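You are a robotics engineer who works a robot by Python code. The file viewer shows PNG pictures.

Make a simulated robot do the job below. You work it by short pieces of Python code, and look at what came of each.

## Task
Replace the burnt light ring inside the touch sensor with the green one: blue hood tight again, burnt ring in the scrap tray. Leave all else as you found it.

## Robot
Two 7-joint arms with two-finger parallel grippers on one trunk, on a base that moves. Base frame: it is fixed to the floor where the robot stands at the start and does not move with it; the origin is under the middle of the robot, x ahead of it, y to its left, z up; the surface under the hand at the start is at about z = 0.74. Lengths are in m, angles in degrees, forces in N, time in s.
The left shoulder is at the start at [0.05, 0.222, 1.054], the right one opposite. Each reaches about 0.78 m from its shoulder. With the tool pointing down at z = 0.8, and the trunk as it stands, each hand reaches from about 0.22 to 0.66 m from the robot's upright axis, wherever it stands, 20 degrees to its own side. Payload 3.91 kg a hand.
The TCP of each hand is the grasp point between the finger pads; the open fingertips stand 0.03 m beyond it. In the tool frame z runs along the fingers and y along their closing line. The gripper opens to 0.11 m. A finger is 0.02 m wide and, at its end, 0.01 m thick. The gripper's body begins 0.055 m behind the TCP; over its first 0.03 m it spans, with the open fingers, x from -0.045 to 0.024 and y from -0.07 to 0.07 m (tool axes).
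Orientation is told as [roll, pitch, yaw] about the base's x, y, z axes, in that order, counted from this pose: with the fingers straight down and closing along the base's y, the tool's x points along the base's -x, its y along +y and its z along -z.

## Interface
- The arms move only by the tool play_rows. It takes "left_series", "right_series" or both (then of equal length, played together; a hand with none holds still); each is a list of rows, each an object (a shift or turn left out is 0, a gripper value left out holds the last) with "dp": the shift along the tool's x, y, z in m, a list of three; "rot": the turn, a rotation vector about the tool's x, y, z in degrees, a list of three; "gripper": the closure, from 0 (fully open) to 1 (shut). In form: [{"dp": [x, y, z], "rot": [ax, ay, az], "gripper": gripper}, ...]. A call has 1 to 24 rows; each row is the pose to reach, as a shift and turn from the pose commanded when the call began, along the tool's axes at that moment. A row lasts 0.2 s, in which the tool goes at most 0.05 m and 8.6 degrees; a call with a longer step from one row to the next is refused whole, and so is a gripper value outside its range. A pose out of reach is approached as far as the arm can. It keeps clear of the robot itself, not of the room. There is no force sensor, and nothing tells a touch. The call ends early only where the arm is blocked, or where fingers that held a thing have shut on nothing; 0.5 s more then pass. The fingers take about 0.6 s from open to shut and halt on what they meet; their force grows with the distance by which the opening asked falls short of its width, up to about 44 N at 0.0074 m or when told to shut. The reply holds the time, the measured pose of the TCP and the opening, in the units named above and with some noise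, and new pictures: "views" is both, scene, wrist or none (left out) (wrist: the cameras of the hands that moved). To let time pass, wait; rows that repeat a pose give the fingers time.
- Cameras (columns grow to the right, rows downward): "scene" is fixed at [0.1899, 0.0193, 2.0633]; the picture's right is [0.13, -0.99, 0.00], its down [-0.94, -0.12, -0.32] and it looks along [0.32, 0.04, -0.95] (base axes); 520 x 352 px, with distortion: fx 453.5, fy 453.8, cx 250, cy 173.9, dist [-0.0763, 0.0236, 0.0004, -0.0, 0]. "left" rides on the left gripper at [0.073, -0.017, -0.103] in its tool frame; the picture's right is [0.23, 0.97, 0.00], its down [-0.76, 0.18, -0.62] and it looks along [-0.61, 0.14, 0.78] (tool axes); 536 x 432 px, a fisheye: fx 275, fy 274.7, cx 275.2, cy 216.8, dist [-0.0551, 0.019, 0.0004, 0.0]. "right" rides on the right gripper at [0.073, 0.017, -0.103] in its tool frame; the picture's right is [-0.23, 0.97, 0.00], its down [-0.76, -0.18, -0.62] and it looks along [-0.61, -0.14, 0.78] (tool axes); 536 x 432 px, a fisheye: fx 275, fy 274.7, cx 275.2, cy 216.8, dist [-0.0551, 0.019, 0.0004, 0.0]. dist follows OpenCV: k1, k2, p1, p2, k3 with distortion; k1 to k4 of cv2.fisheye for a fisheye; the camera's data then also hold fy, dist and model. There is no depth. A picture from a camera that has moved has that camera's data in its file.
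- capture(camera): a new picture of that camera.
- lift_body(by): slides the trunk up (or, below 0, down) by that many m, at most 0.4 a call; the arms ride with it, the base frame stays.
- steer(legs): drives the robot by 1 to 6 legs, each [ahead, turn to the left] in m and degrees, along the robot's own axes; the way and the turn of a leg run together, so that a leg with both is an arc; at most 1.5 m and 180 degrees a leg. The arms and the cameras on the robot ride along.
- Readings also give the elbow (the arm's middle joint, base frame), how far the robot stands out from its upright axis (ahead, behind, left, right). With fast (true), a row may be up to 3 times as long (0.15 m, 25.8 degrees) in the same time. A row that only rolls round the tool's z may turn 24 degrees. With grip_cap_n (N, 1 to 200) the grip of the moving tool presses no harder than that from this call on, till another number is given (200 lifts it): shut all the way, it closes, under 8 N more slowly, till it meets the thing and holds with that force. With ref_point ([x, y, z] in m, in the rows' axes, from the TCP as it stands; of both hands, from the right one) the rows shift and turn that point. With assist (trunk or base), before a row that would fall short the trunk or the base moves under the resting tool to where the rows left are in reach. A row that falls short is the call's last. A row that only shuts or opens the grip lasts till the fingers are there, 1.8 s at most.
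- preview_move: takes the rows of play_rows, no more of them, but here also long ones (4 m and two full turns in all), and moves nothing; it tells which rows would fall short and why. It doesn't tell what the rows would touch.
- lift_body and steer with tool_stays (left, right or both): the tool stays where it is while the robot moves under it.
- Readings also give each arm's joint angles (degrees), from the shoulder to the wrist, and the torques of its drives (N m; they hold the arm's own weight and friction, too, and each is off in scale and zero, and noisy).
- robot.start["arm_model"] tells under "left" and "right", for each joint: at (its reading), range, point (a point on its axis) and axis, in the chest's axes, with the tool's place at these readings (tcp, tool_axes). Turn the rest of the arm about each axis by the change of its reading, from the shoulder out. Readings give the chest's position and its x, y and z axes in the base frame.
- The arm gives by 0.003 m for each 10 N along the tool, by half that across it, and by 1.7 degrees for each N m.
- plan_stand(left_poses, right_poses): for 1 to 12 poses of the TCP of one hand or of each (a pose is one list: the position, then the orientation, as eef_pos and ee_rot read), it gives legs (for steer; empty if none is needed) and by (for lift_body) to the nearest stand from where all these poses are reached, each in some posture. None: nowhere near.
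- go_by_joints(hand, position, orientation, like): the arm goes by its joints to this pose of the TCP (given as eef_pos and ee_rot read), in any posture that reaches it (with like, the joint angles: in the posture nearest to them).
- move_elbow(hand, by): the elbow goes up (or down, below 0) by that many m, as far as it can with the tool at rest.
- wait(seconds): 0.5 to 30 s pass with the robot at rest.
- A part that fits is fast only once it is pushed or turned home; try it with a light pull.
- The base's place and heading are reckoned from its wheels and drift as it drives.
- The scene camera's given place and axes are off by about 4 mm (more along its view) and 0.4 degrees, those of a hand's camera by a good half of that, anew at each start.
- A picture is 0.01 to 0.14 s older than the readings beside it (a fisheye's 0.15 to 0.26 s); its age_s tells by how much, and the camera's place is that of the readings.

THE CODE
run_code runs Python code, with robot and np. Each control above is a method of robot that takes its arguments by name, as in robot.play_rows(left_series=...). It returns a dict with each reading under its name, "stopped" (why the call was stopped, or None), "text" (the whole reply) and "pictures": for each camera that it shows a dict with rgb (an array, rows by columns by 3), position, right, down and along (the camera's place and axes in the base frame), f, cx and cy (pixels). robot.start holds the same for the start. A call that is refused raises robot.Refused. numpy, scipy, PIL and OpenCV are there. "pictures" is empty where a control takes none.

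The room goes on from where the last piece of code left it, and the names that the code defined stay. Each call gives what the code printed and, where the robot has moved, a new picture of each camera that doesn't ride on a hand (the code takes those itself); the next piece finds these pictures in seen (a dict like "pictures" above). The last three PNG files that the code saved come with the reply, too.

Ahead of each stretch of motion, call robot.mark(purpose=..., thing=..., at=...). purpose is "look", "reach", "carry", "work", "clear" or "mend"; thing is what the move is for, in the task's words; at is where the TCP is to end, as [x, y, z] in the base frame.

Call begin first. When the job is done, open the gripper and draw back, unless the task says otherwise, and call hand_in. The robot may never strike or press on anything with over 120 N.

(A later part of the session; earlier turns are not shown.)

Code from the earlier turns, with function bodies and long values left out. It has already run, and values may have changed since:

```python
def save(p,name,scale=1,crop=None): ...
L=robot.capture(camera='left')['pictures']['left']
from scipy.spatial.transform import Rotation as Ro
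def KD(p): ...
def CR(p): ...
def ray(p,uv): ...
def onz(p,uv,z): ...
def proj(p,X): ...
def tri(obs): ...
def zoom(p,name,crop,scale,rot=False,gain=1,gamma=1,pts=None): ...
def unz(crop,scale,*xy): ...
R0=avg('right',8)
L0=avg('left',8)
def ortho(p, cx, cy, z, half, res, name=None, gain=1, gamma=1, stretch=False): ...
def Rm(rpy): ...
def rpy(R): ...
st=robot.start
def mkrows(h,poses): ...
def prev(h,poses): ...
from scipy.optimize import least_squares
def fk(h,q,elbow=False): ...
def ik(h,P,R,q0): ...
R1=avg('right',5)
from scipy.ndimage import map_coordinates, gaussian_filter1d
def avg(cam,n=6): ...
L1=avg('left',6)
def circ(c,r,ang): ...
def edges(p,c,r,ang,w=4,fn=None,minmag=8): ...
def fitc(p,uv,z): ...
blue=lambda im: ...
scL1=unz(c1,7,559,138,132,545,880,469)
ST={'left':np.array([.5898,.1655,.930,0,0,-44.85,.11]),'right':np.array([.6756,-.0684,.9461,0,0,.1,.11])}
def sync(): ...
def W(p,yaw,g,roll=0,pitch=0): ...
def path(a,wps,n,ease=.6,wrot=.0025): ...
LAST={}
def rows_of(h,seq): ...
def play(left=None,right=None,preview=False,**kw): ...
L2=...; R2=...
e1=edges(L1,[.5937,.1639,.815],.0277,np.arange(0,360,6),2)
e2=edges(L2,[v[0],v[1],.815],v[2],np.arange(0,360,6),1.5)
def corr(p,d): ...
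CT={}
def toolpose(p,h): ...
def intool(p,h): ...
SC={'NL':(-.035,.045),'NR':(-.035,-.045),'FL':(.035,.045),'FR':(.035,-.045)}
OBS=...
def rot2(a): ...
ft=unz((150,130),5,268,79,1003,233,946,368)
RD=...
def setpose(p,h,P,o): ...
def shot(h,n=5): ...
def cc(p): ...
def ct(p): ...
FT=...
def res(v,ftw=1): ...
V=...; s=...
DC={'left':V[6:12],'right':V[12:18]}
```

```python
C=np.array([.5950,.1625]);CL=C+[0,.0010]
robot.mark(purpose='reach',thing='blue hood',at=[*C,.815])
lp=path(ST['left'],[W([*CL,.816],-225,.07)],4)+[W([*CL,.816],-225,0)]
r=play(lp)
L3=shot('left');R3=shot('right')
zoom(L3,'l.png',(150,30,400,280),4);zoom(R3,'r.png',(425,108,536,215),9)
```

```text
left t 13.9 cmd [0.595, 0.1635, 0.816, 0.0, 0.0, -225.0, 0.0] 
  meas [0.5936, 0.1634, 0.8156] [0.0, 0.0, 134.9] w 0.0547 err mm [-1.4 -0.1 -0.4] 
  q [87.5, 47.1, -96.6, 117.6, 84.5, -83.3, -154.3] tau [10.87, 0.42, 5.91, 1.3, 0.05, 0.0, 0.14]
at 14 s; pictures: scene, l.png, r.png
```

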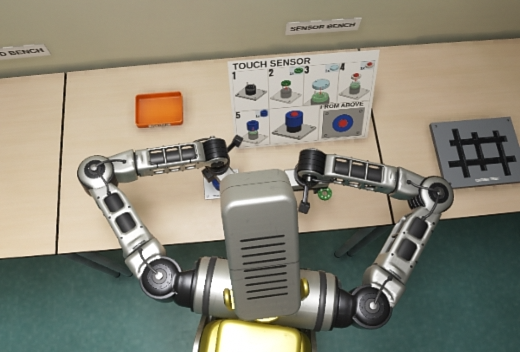

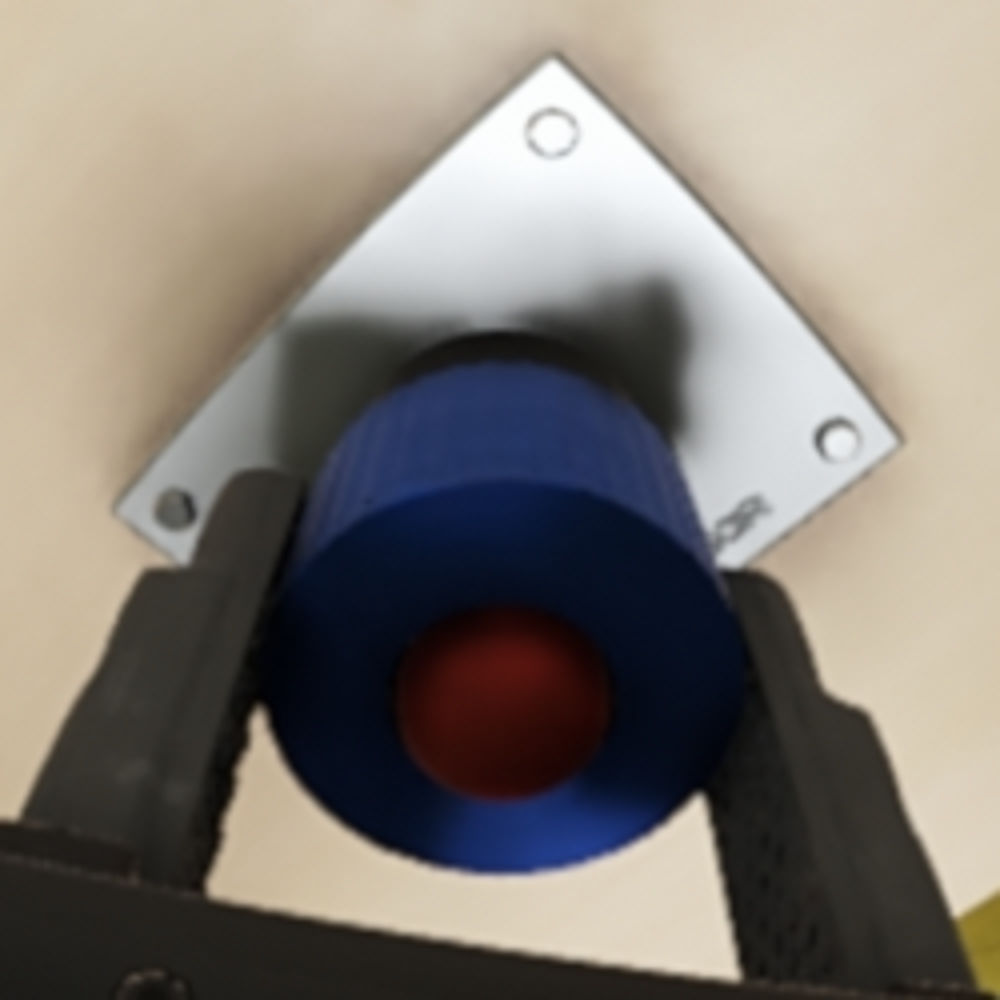

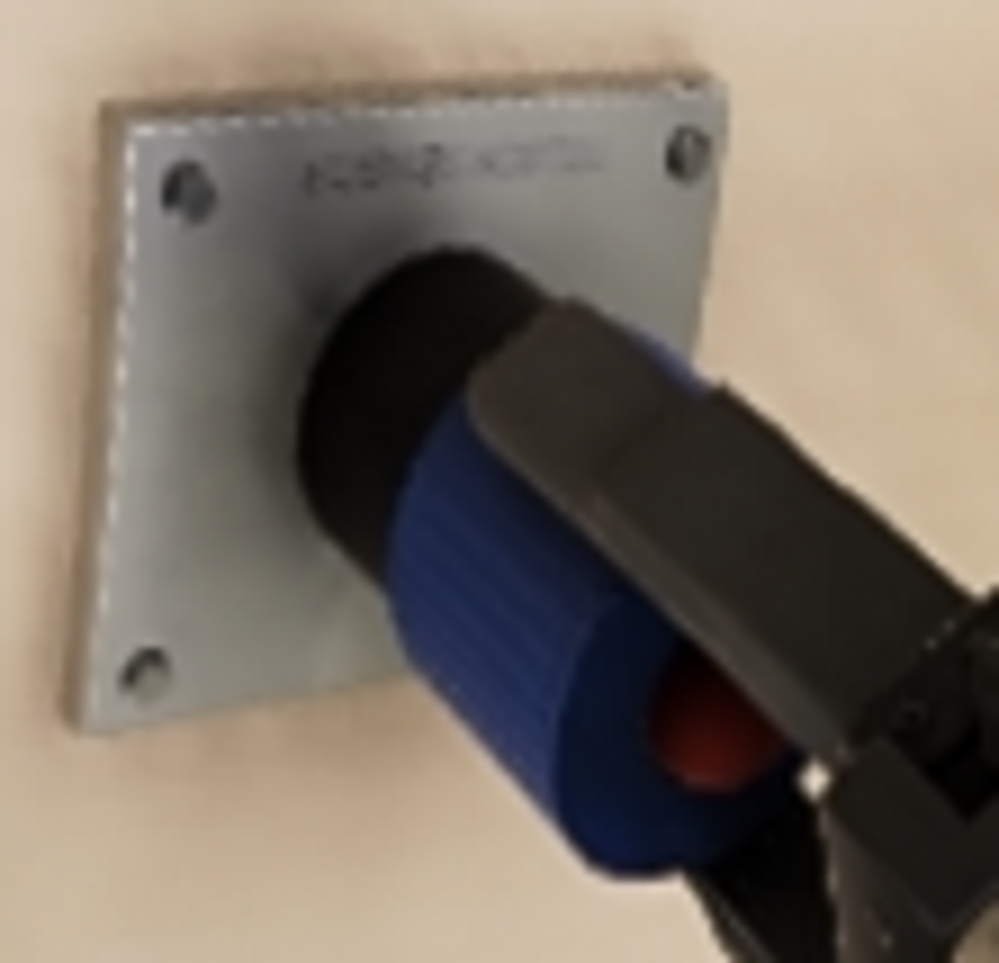

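```python
q=cc(L3);c0=onz(q,unz((150,30),4,505,680),.8173)
e3=edges(q,c0,.0277,np.arange(0,360,6),4);v,s_=fitc(q,e3,.8173)
e3=edges(q,[v[0],v[1],.8173],v[2],np.r_[np.arange(-100,10,5),np.arange(80,190,5)],1.5);v,s_=fitc(q,e3,.8173);print(v,s_)
print('in tool',L3['tR'].T@(np.r_[v[:2],.8173]-L3['tp'])*1000)
sc3=dict(zip(['FR','FL','NR'],unz((150,30),4,552,132,174,509,838,440))))
def platefit(p,sc):
    q=cc(p)
    f=lambda v:np.concatenate([proj(q,np.r_[v[:2]/1000+rot2(v[3])@SC[k],v[2]/1000])-uv for k,uv in sc.items()])
    s=least_squares(f,[595,162.5,751,12.8]);return s.x.round(2),s.fun.round(2)
print(platefit(L3,sc3));print(platefit(L2,OBS[1][2]));print(platefit(L1,OBS[0][2]))
```

```text
Traceback (most recent call last):
  File "code17", line 6
    sc3=dict(zip(['FR','FL','NR'],unz((150,30),4,552,132,174,509,838,440))))
                                                                           ^
SyntaxError: unmatched ')'
at 14 s; pictures: none, as the robot has not moved
```

```python
q=cc(L3);c0=onz(q,unz((150,30),4,505,680),.8173)
e3=edges(q,c0,.0277,np.arange(0,360,6),4);v,s_=fitc(q,e3,.8173)
e3=edges(q,[v[0],v[1],.8173],v[2],np.r_[np.arange(-100,10,5),np.arange(80,190,5)],1.5);v,s_=fitc(q,e3,.8173);print(v,s_)
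print('in tool',L3['tR'].T@(np.r_[v[:2],.8173]-L3['tp'])*1000)
sc3=dict(zip(['FR','FL','NR'],unz((150,30),4,552,132,174,509,838,440)))
def platefit(p,sc):
    q=cc(p)
    f=lambda v:np.concatenate([proj(q,np.r_[v[:2]/1000+rot2(v[3])@SC[k],v[2]/1000])-uv for k,uv in sc.items()])
    s=least_squares(f,[595,162.5,751,12.8]);return s.x.round(2),s.fun.round(2)
print(platefit(L3,sc3));print(platefit(L2,OBS[1][2]));print(platefit(L1,OBS[0][2]))
```

```text
[0.59480948 0.16241853 0.02849431] 0.21551623977954834
in tool [ 1.54895212 -0.16392625 -1.7       ]
(array([594.3 , 163.41, 750.98,  12.53]), array([-0.01, -0.2 ,  0.12,  0.06, -0.11,  0.14]))
(array([595.07, 162.42, 751.46,  12.89]), array([-0.08, -0.14,  0.11,  0.  , -0.03,  0.14]))
(array([594.99, 162.28, 750.76,  12.65]), array([-0.03, -0.01,  0.02, -0.01,  0.01,  0.03]))
at 14 s; pictures: none, as the robot has not moved
```

```python
zoom(L3,'l.png',(200,105,355,260),7,gamma=.6,pts=np.vstack([e3,proj(q,circ([.5943,.1634,.8171],.02775,np.arange(0,360,2)))]))
```

```text
at 14 s; pictures: l.png
```

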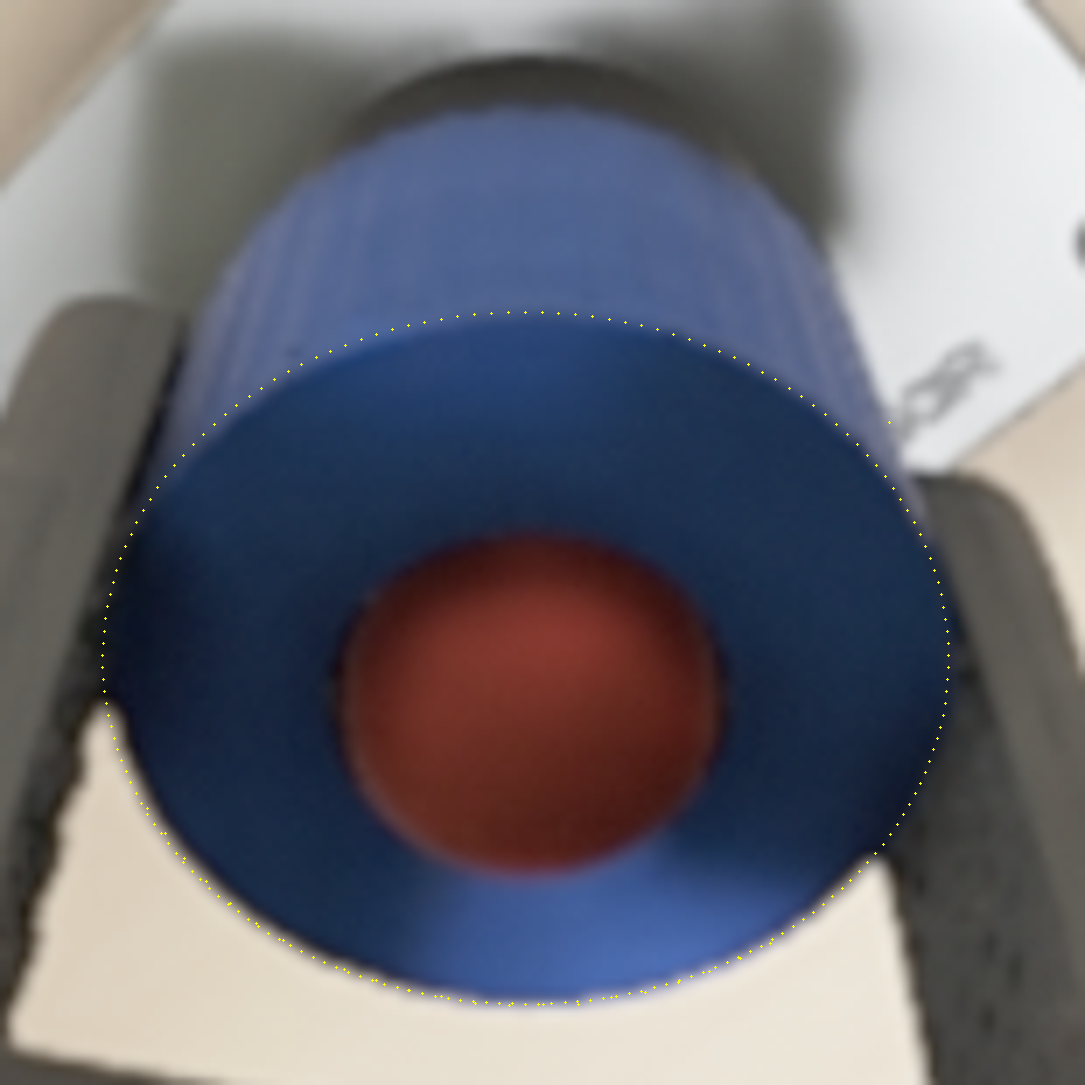

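```python
robot.mark(purpose='work',thing='blue hood',at=[*C,.82])
lp=path(ST['left'],[W([*CL,.817],-135,0)],13,ease=.4)
r=play(lp)
L4=shot('left');R4=shot('right')
zoom(L4,'l.png',(150,30,400,280),4,gamma=.7);zoom(R4,'r.png',(425,108,536,215),9,gamma=.7)
```

```text
left t 17.0 cmd [0.595, 0.1635, 0.817, 0.0, 0.0, -135.0, 0.0] 
  meas [0.5937, 0.1629, 0.8161] [0.0, 0.1, -134.7] w 0.0547 err mm [-1.3 -0.6 -0.9] 
  q [85.6, 47.1, -94.3, 117.6, 83.8, -84.8, -63.9] tau [10.61, -0.43, 6.47, 1.16, 0.13, 0.51, 0.24]
at 17 s; pictures: scene, l.png, r.png
```

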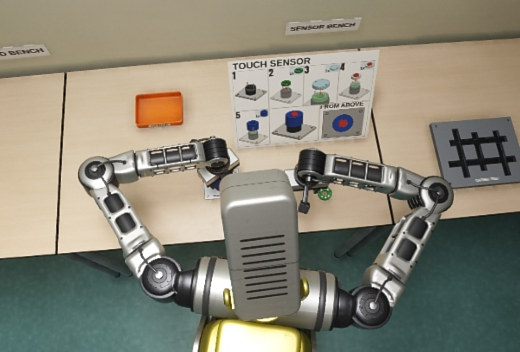

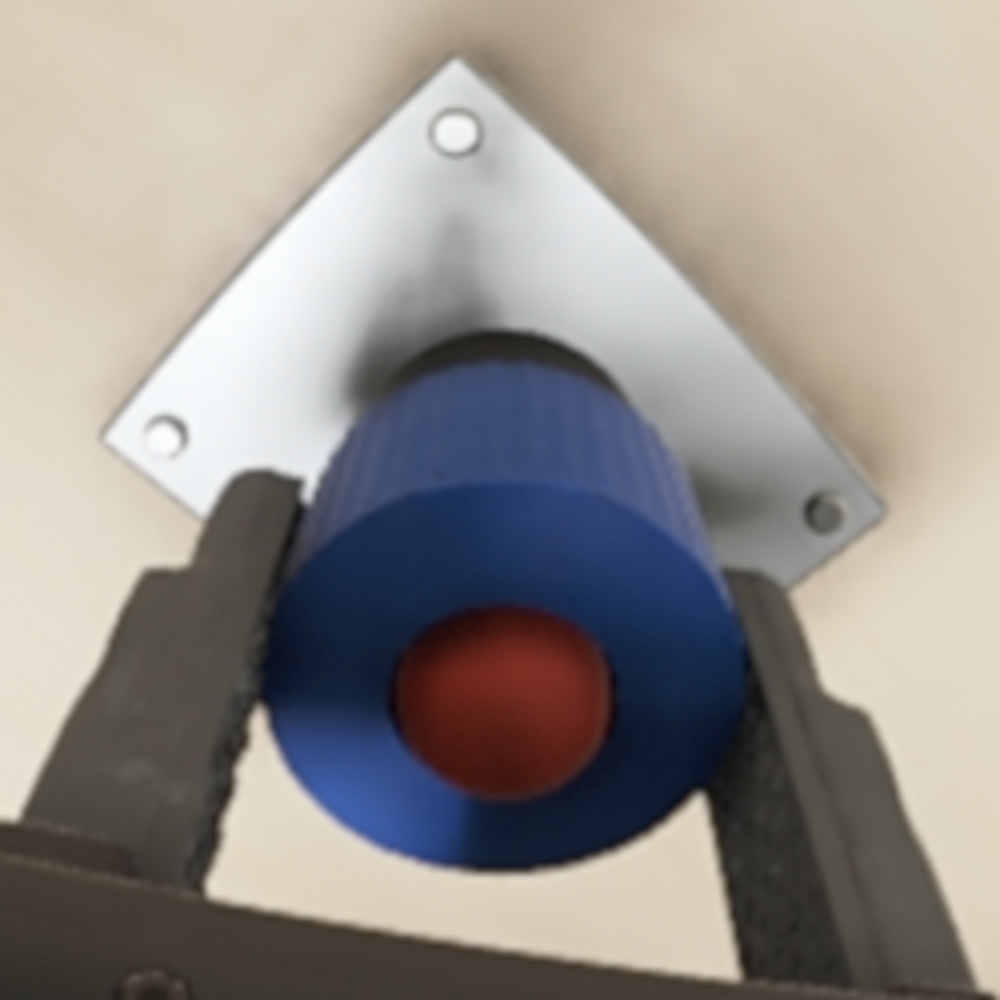

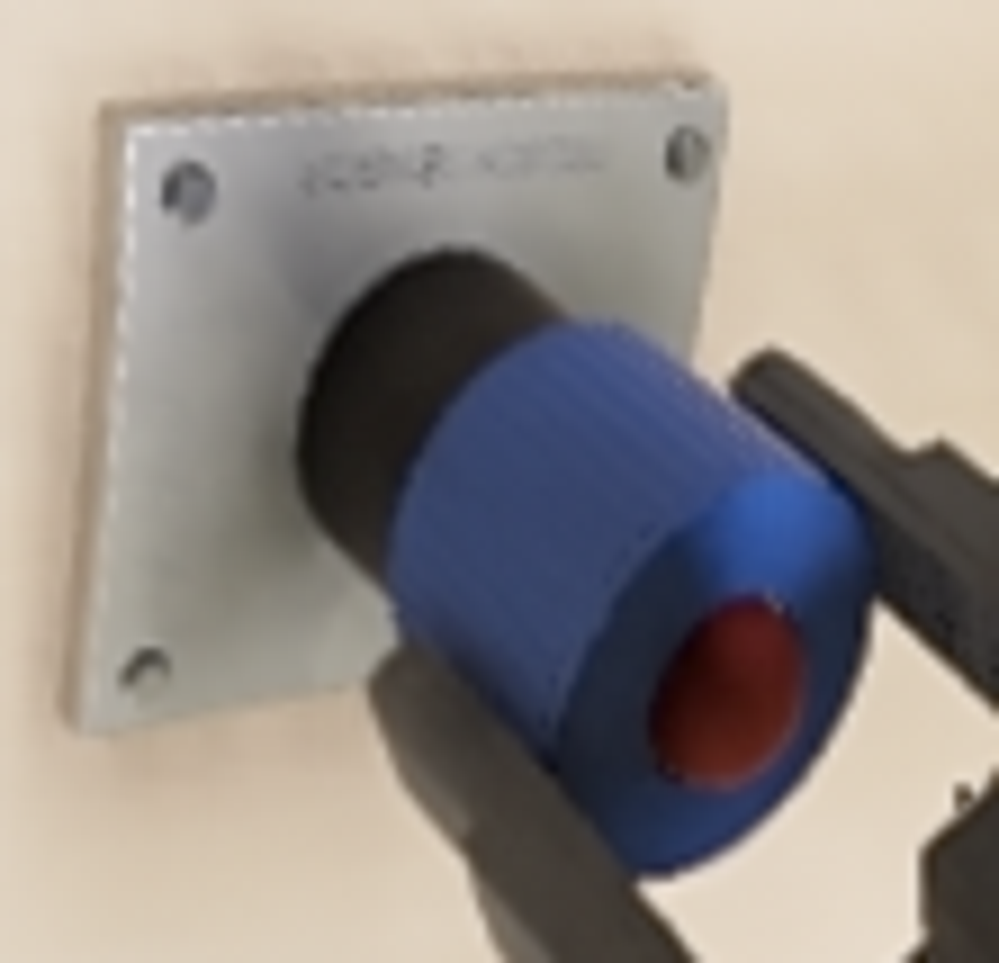

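```python
def hoodz(p,z0=.779,ang=np.arange(-170,-60,5)):
    q=cc(p);q['position']=cc(R2)['position'];q['right'],q['down'],q['along']=CR(cc(R2)).T
    img=np.asarray(p['rgb'],float);b=img[...,2]-img[...,0];zs=np.arange(z0-.008,z0+.008,.0001);o=[]
    for a in ang:
        uv=proj(q,np.c_[np.tile(circ([*C,0],.0277,[a])[0,:2],(len(zs),1)),zs])
        g=gaussian_filter1d(map_coordinates(b,uv[:,::-1].T,order=1),12,order=1,mode='nearest');o.append(zs[g.argmax()])
    return (np.array(o)*1000).round(1)
for p in(R2,R4):print(hoodz(p),np.median(hoodz(p)),hoodz(p).mean())
sc4=dict(zip(['FL','NL','FR'],unz((150,30),4,456,132,165,437,826,513)));print(platefit(L4,sc4))
CL=np.array([.5948,.1633])
lp=path(ST['left'],[W([*CL,.8195],-15,0)],16,ease=.25)
r=play(lp)
L5=shot('left');R5=shot('right');print(hoodz(R5),np.median(hoodz(R5)))
zoom(L5,'l.png',(150,30,400,280),4,gamma=.7);zoom(R5,'r.png',(425,108,536,215),9,gamma=.7)
```

```text
[779.5 779.6 779.4 779.4 779.4 779.3 779.3 779.2 779.1 779.2 779.  779.  779.1 779.2 779.2 779.4 779.5 779.5 779.5 779.7 779.5 779.5] 779.4 779.3409090909091
[779.9 780.  780.  779.8 779.8 779.7 779.6 779.6 779.6 779.6 779.6 779.6 779.8 779.7 779.6 779.5 779.6 779.6 779.5 779.7 779.6 779.4] 779.6 779.6727272727275
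(array([593.74, 163.41, 751.1 ,  13.12]), array([-0.14, -0.07,  0.14, -0.05,  0.02,  0.12]))
left t 20.5 cmd [0.5948, 0.1633, 0.8195, 0.0, 0.0, -15.0, 0.0] 
  meas [0.5946, 0.1622, 0.8177] [-0.1, -0.1, -15.0] w 0.0547 err mm [-0.2 -1.1 -1.8] 
  q [82.6, 47.2, -90.9, 117.5, 82.7, -86.8, 55.5] tau [12.12, 0.63, 7.68, 1.43, 0.23, -0.25, 0.18]
[779.8 780.1 780.2 780.3 780.3 780.1 780.1 780.2 780.  771.6 785.2 785.6 786.4 786.9 786.5 785.6 785.2 782.5 781.  781.  781.3 781.6] 781.0
at 20 s; pictures: scene, l.png, r.png
```

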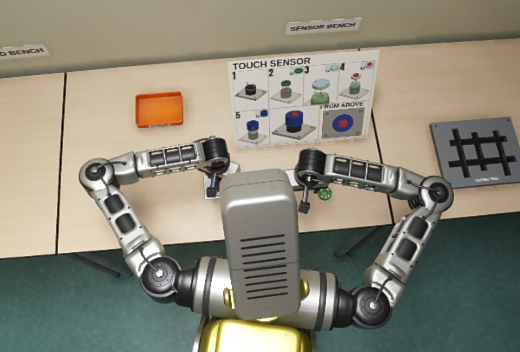

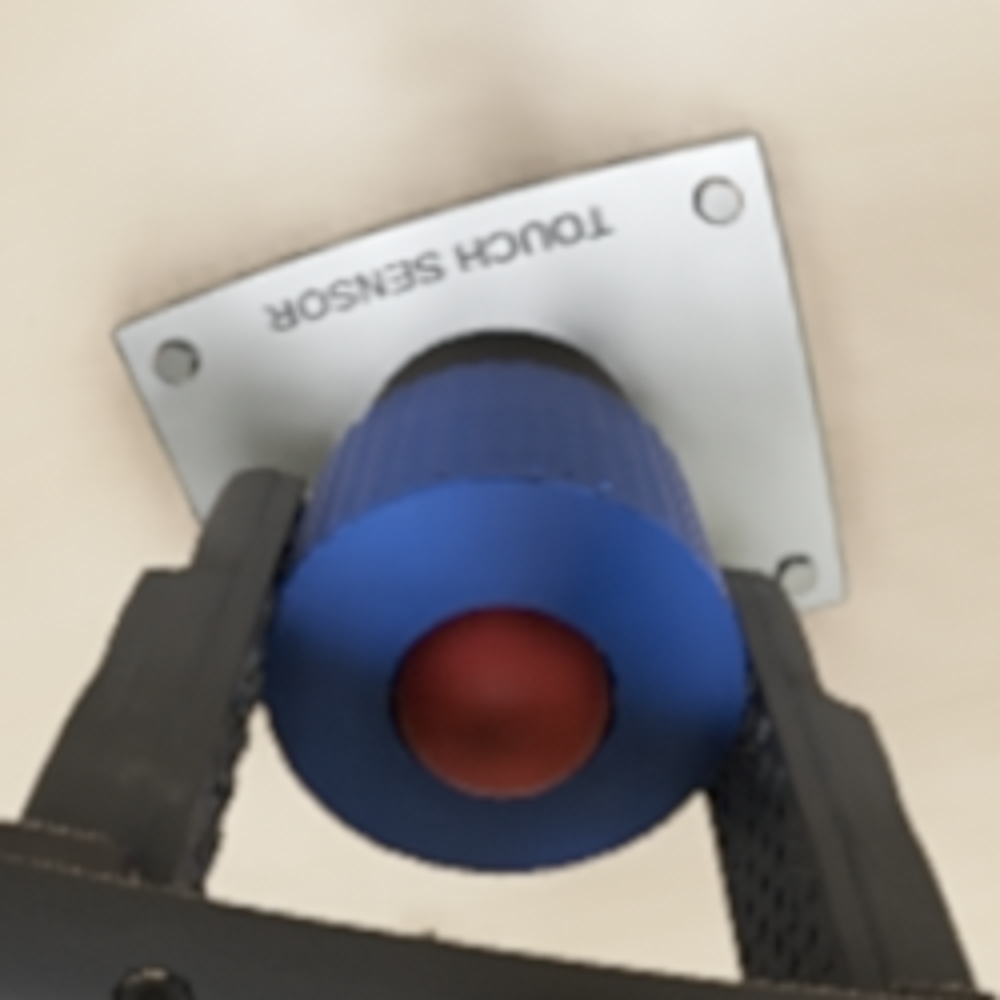

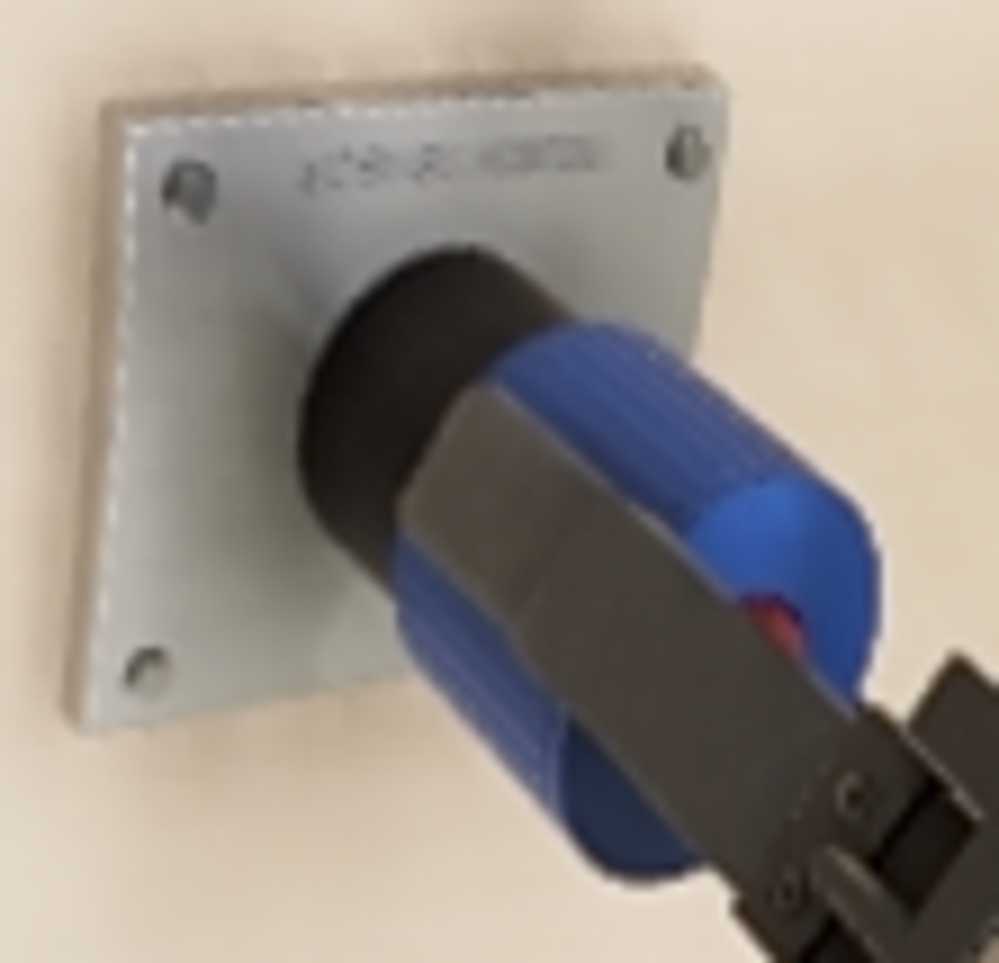

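```python
lp=path(ST['left'],[W([*CL,.820],92,0)],15,ease=.3)
r=play(lp)
L6=shot('left');R6=shot('right');print(hoodz(R6),np.median(hoodz(R6)))
zoom(L6,'l.png',(150,30,400,280),4,gamma=.7);zoom(R6,'r.png',(425,108,536,215),9,gamma=.7)
```

```text
left t 23.8 cmd [0.5948, 0.1633, 0.82, 0.0, 0.0, 92.0, 0.0] 
  meas [0.595, 0.1633, 0.8183] [0.0, 0.0, 92.1] w 0.0547 err mm [ 0.2  0.  -1.7] 
  q [79.5, 47.2, -87.1, 117.6, 81.5, -89.1, 162.2] tau [12.19, -0.38, 8.53, 1.59, 0.23, 0.45, 0.2]
[780.3 780.6 781.1 780.8 780.9 781.  780.9 780.9 781.1 781.1 781.  781.  781.1 781.2 781.2 781.3 781.3 781.5 781.4 781.4 781.8 781.7] 781.1
at 24 s; pictures: scene, l.png, r.png
```

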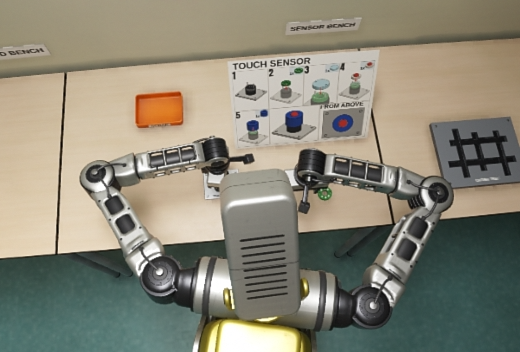

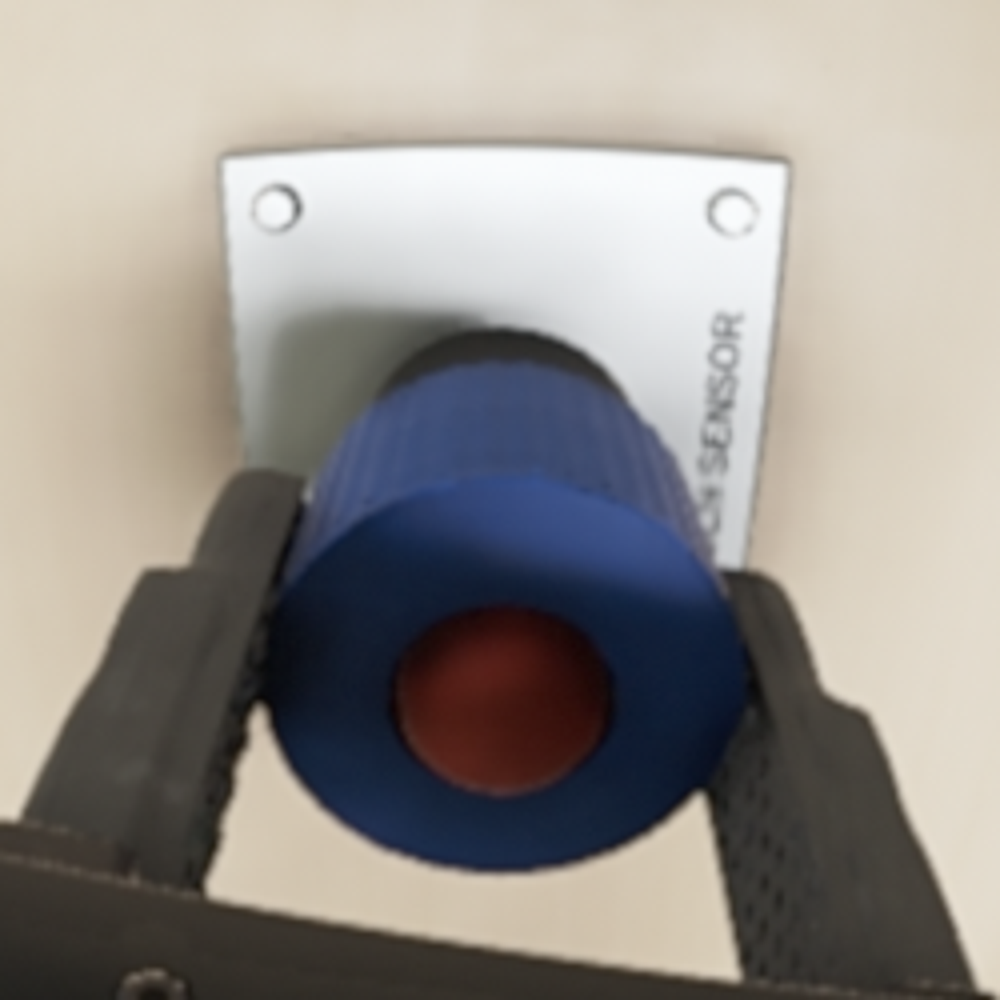

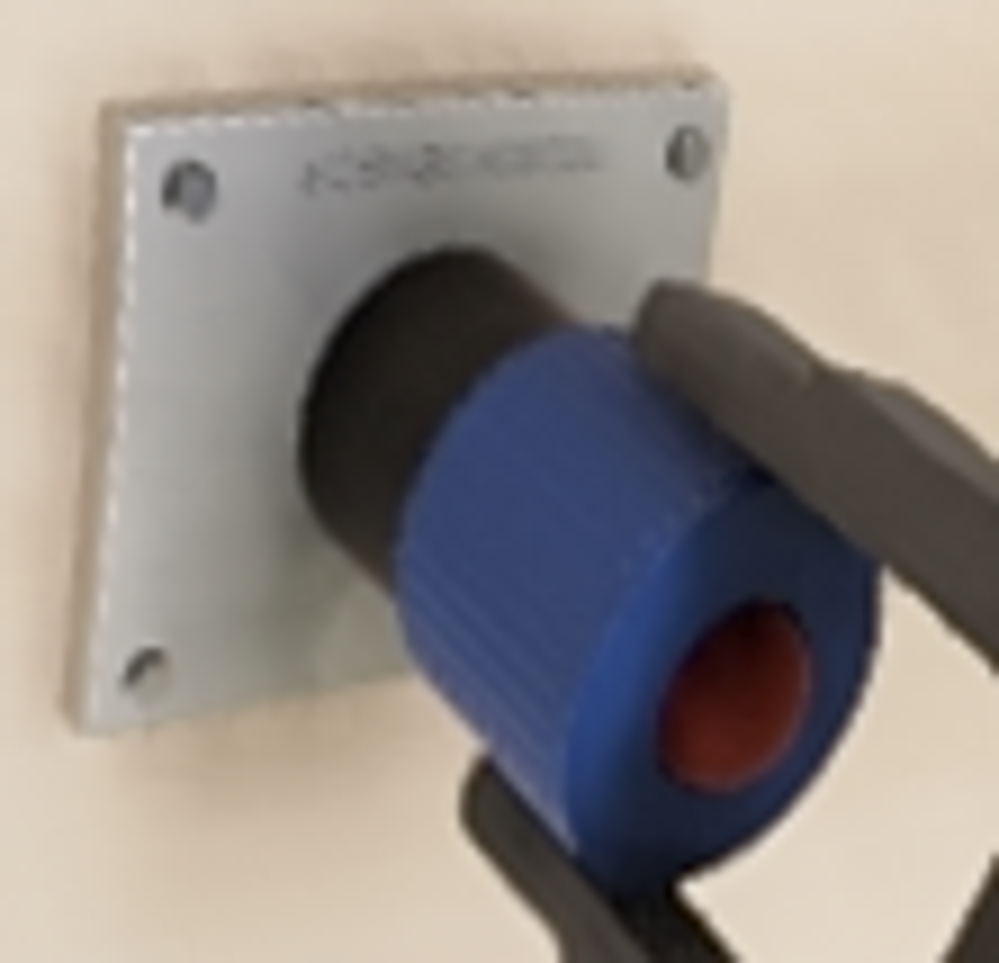

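```python
a=W([*CL,.818],92,.07)
lp=[W([*CL,.818],92,0),a]+path(a,[W([*CL,.818],-225,.07)],15,ease=.25)+[W([*CL,.818],-225,0)]
r=play(lp)
lp=path(ST['left'],[W([*CL,.8203],-195,0),W([*CL,.821],-100,0)],17,ease=.25)
r=play(lp)
L7=shot('left');R7=shot('right');print(hoodz(R7),np.median(hoodz(R7)))
zoom(L7,'l.png',(150,30,400,280),4,gamma=.7);zoom(R7,'r.png',(425,108,536,215),9,gamma=.7)
```

```text
left t 28.6 cmd [0.5948, 0.1633, 0.818, 0.0, 0.0, -225.0, 0.0] 
  meas [0.595, 0.1631, 0.8188] [0.3, 0.1, 134.8] w 0.055 err mm [ 0.2 -0.2  0.8] 
  q [87.4, 47.3, -96.3, 117.6, 84.9, -83.3, -154.5] tau [10.45, 0.65, 5.98, 1.0, 0.1, 0.06, 0.17]
left t 32.4 cmd [0.5948, 0.1633, 0.821, 0.0, 0.0, -100.0, 0.0] 
  meas [0.5944, 0.1631, 0.8204] [0.2, -0.1, -100.1] w 0.055 err mm [-0.4 -0.2 -0.6] 
  q [85.8, 47.2, -94.3, 117.8, 83.9, -84.7, -29.3] tau [11.93, 0.14, 8.18, 1.63, 0.17, 0.62, 0.15]
[781.2 781.5 782.  781.8 781.8 781.6 781.4 781.5 781.5 781.7 781.6 781.8 781.7 781.8 781.6 781.6 781.7 782.  781.9 781.6 782.3 781.9] 781.7
at 32 s; pictures: scene, l.png, r.png
```

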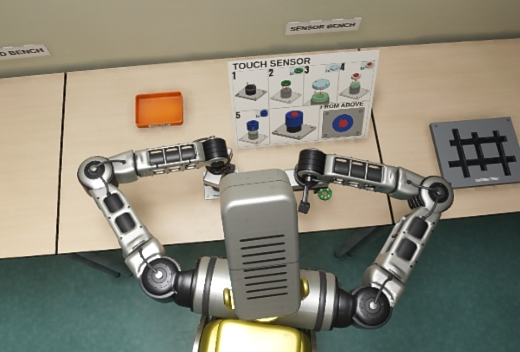

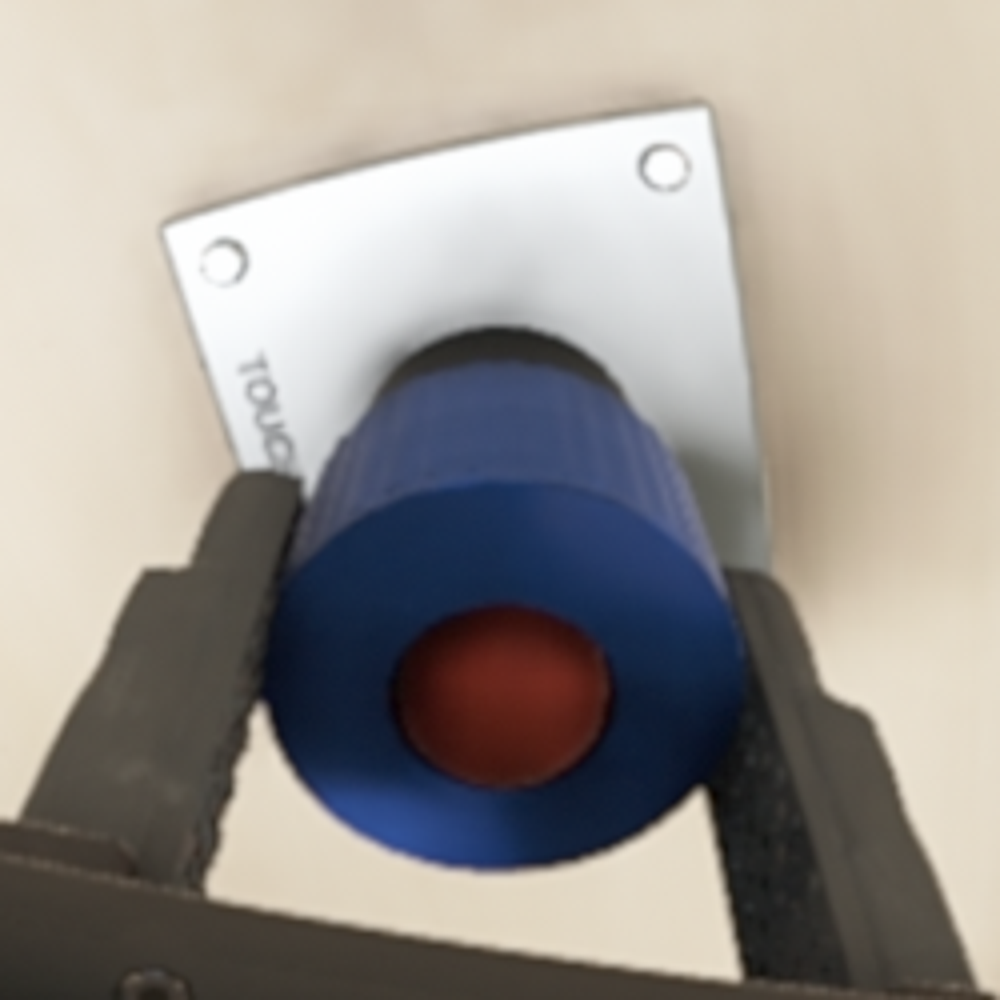

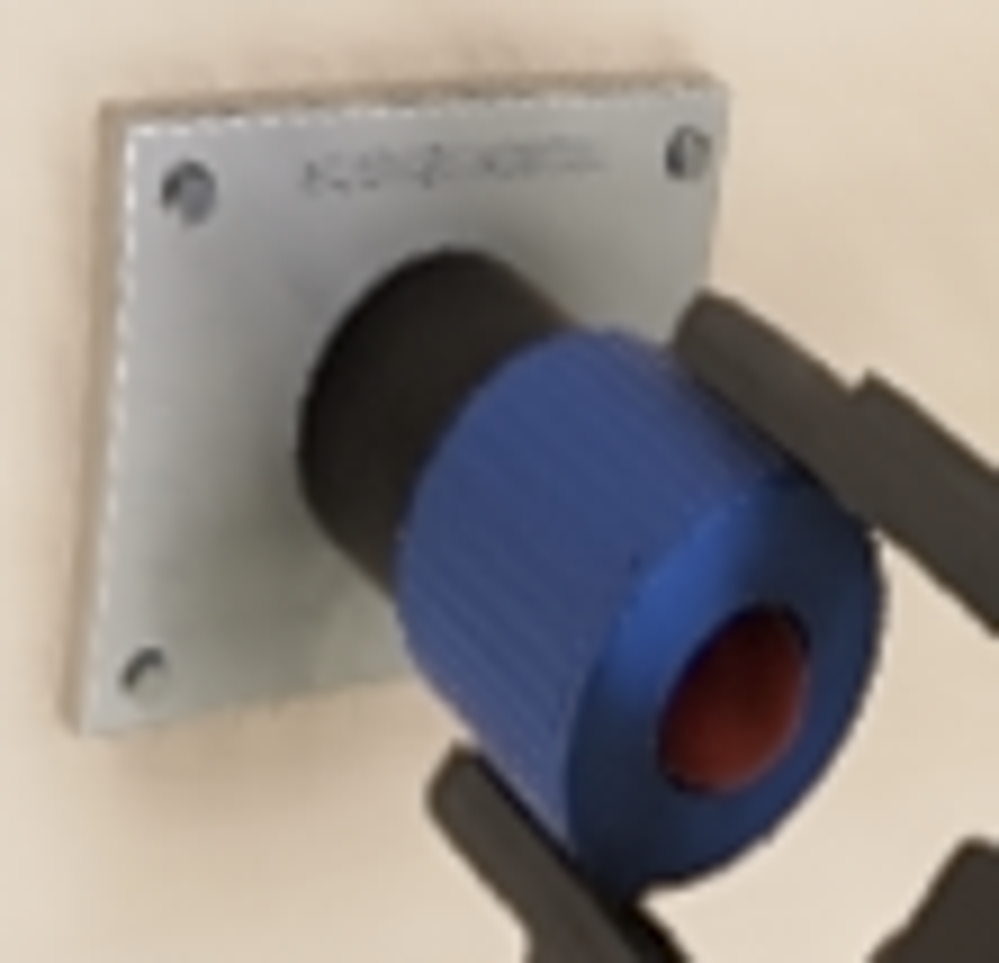

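```python
a=W([*CL,.8218],-92,0)
lp=[a]+path(a,[W([*CL,.8218],15,0)],6,ease=.2)
r=play(lp)
L8=shot('left');R8=shot('right');print(hoodz(R8),np.median(hoodz(R8)))
zoom(L8,'l.png',(150,30,400,280),4,gamma=.7);zoom(R8,'r.png',(425,108,536,215),9,gamma=.7)
```

```text
left t 34.1 cmd [0.5948, 0.1633, 0.8218, 0.0, 0.0, 15.0, 0.0] 
  meas [0.5948, 0.1627, 0.8206] [0.2, -0.1, 15.1] w 0.055 err mm [ 0.  -0.6 -1.2] 
  q [82.5, 47.2, -90.3, 117.7, 82.7, -87.4, 85.6] tau [11.46, 0.17, 8.22, 2.15, 0.47, 0.68, 0.18]
[782.5 782.6 782.6 782.4 782.2 782.3 782.5 782.3 782.3 782.4 782.5 782.5 782.5 782.2 782.3 781.8 780.6 778.3 786.9 785.7 784.9 783.1] 782.45
at 34 s; pictures: scene, l.png, r.png
```

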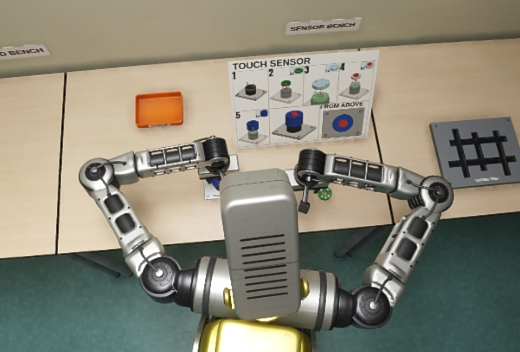

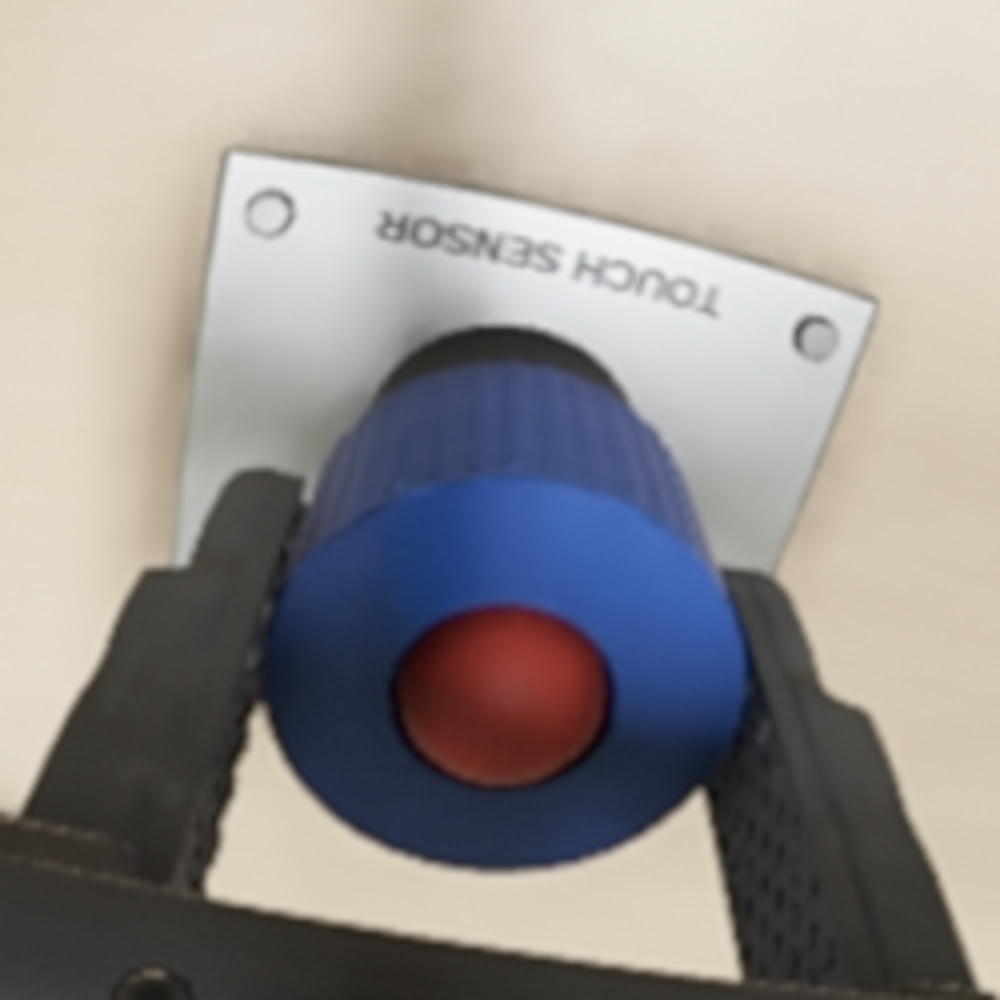

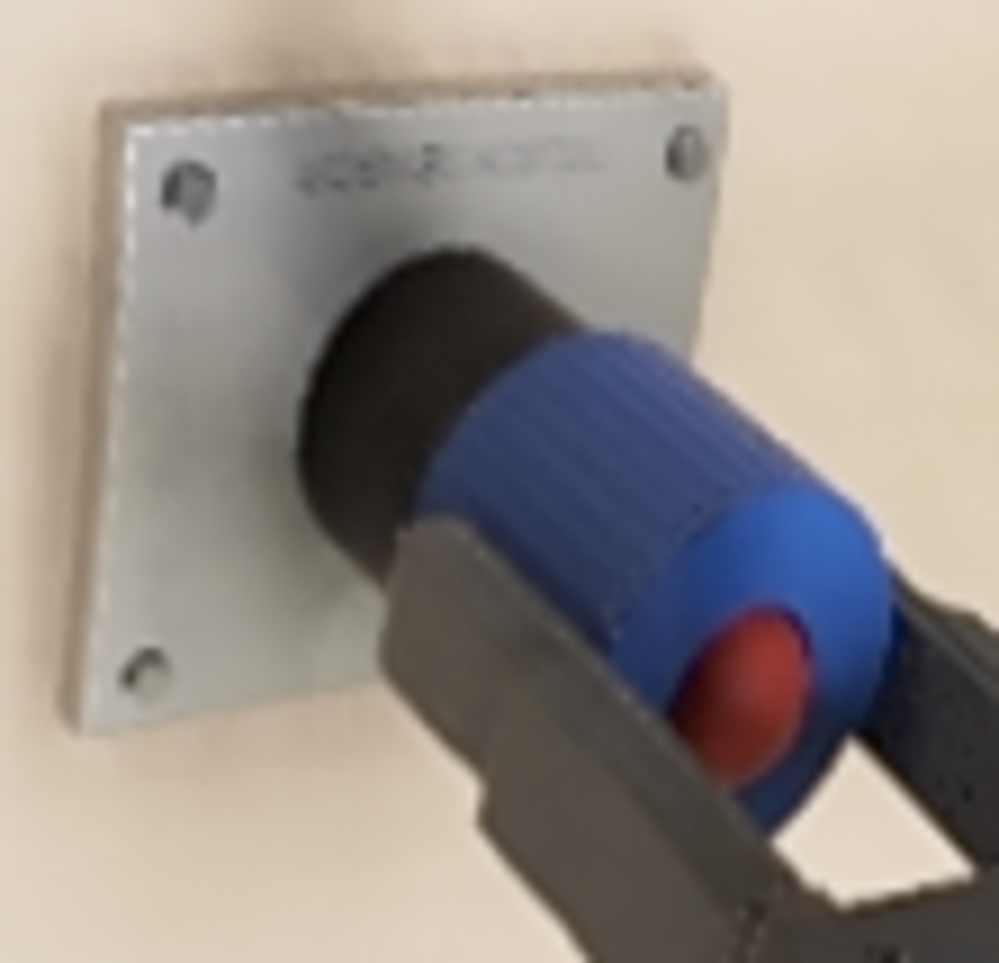

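```python
a=W([*CL,.8226],23,0)
lp=[a]+path(a,[W([*CL,.8226],94,0)],4,ease=.2)
r=play(lp)
L9=shot('left');R9=shot('right');print(hoodz(R9),np.median(hoodz(R9)))
zoom(L9,'l.png',(150,30,400,280),4,gamma=.7);zoom(R9,'r.png',(425,108,536,215),9,gamma=.7)
```

```text
left t 35.5 cmd [0.5948, 0.1633, 0.8226, 0.0, 0.0, 94.0, 0.0] 
  meas [0.5948, 0.1628, 0.821] [0.2, 0.0, 94.0] w 0.055 err mm [ 0.  -0.5 -1.6] 
  q [81.3, 47.2, -88.6, 117.5, 82.6, -88.4, 164.2] tau [12.72, 0.96, 8.16, 1.12, -0.11, 0.03, 0.08]
[782.3 782.5 782.5 782.5 782.6 782.7 782.7 782.8 782.8 782.7 782.7 782.9 783.  782.9 783.  783.1 782.9 783.2 782.8 782.7 783.1 784. ] 782.8
at 36 s; pictures: scene, l.png, r.png
```

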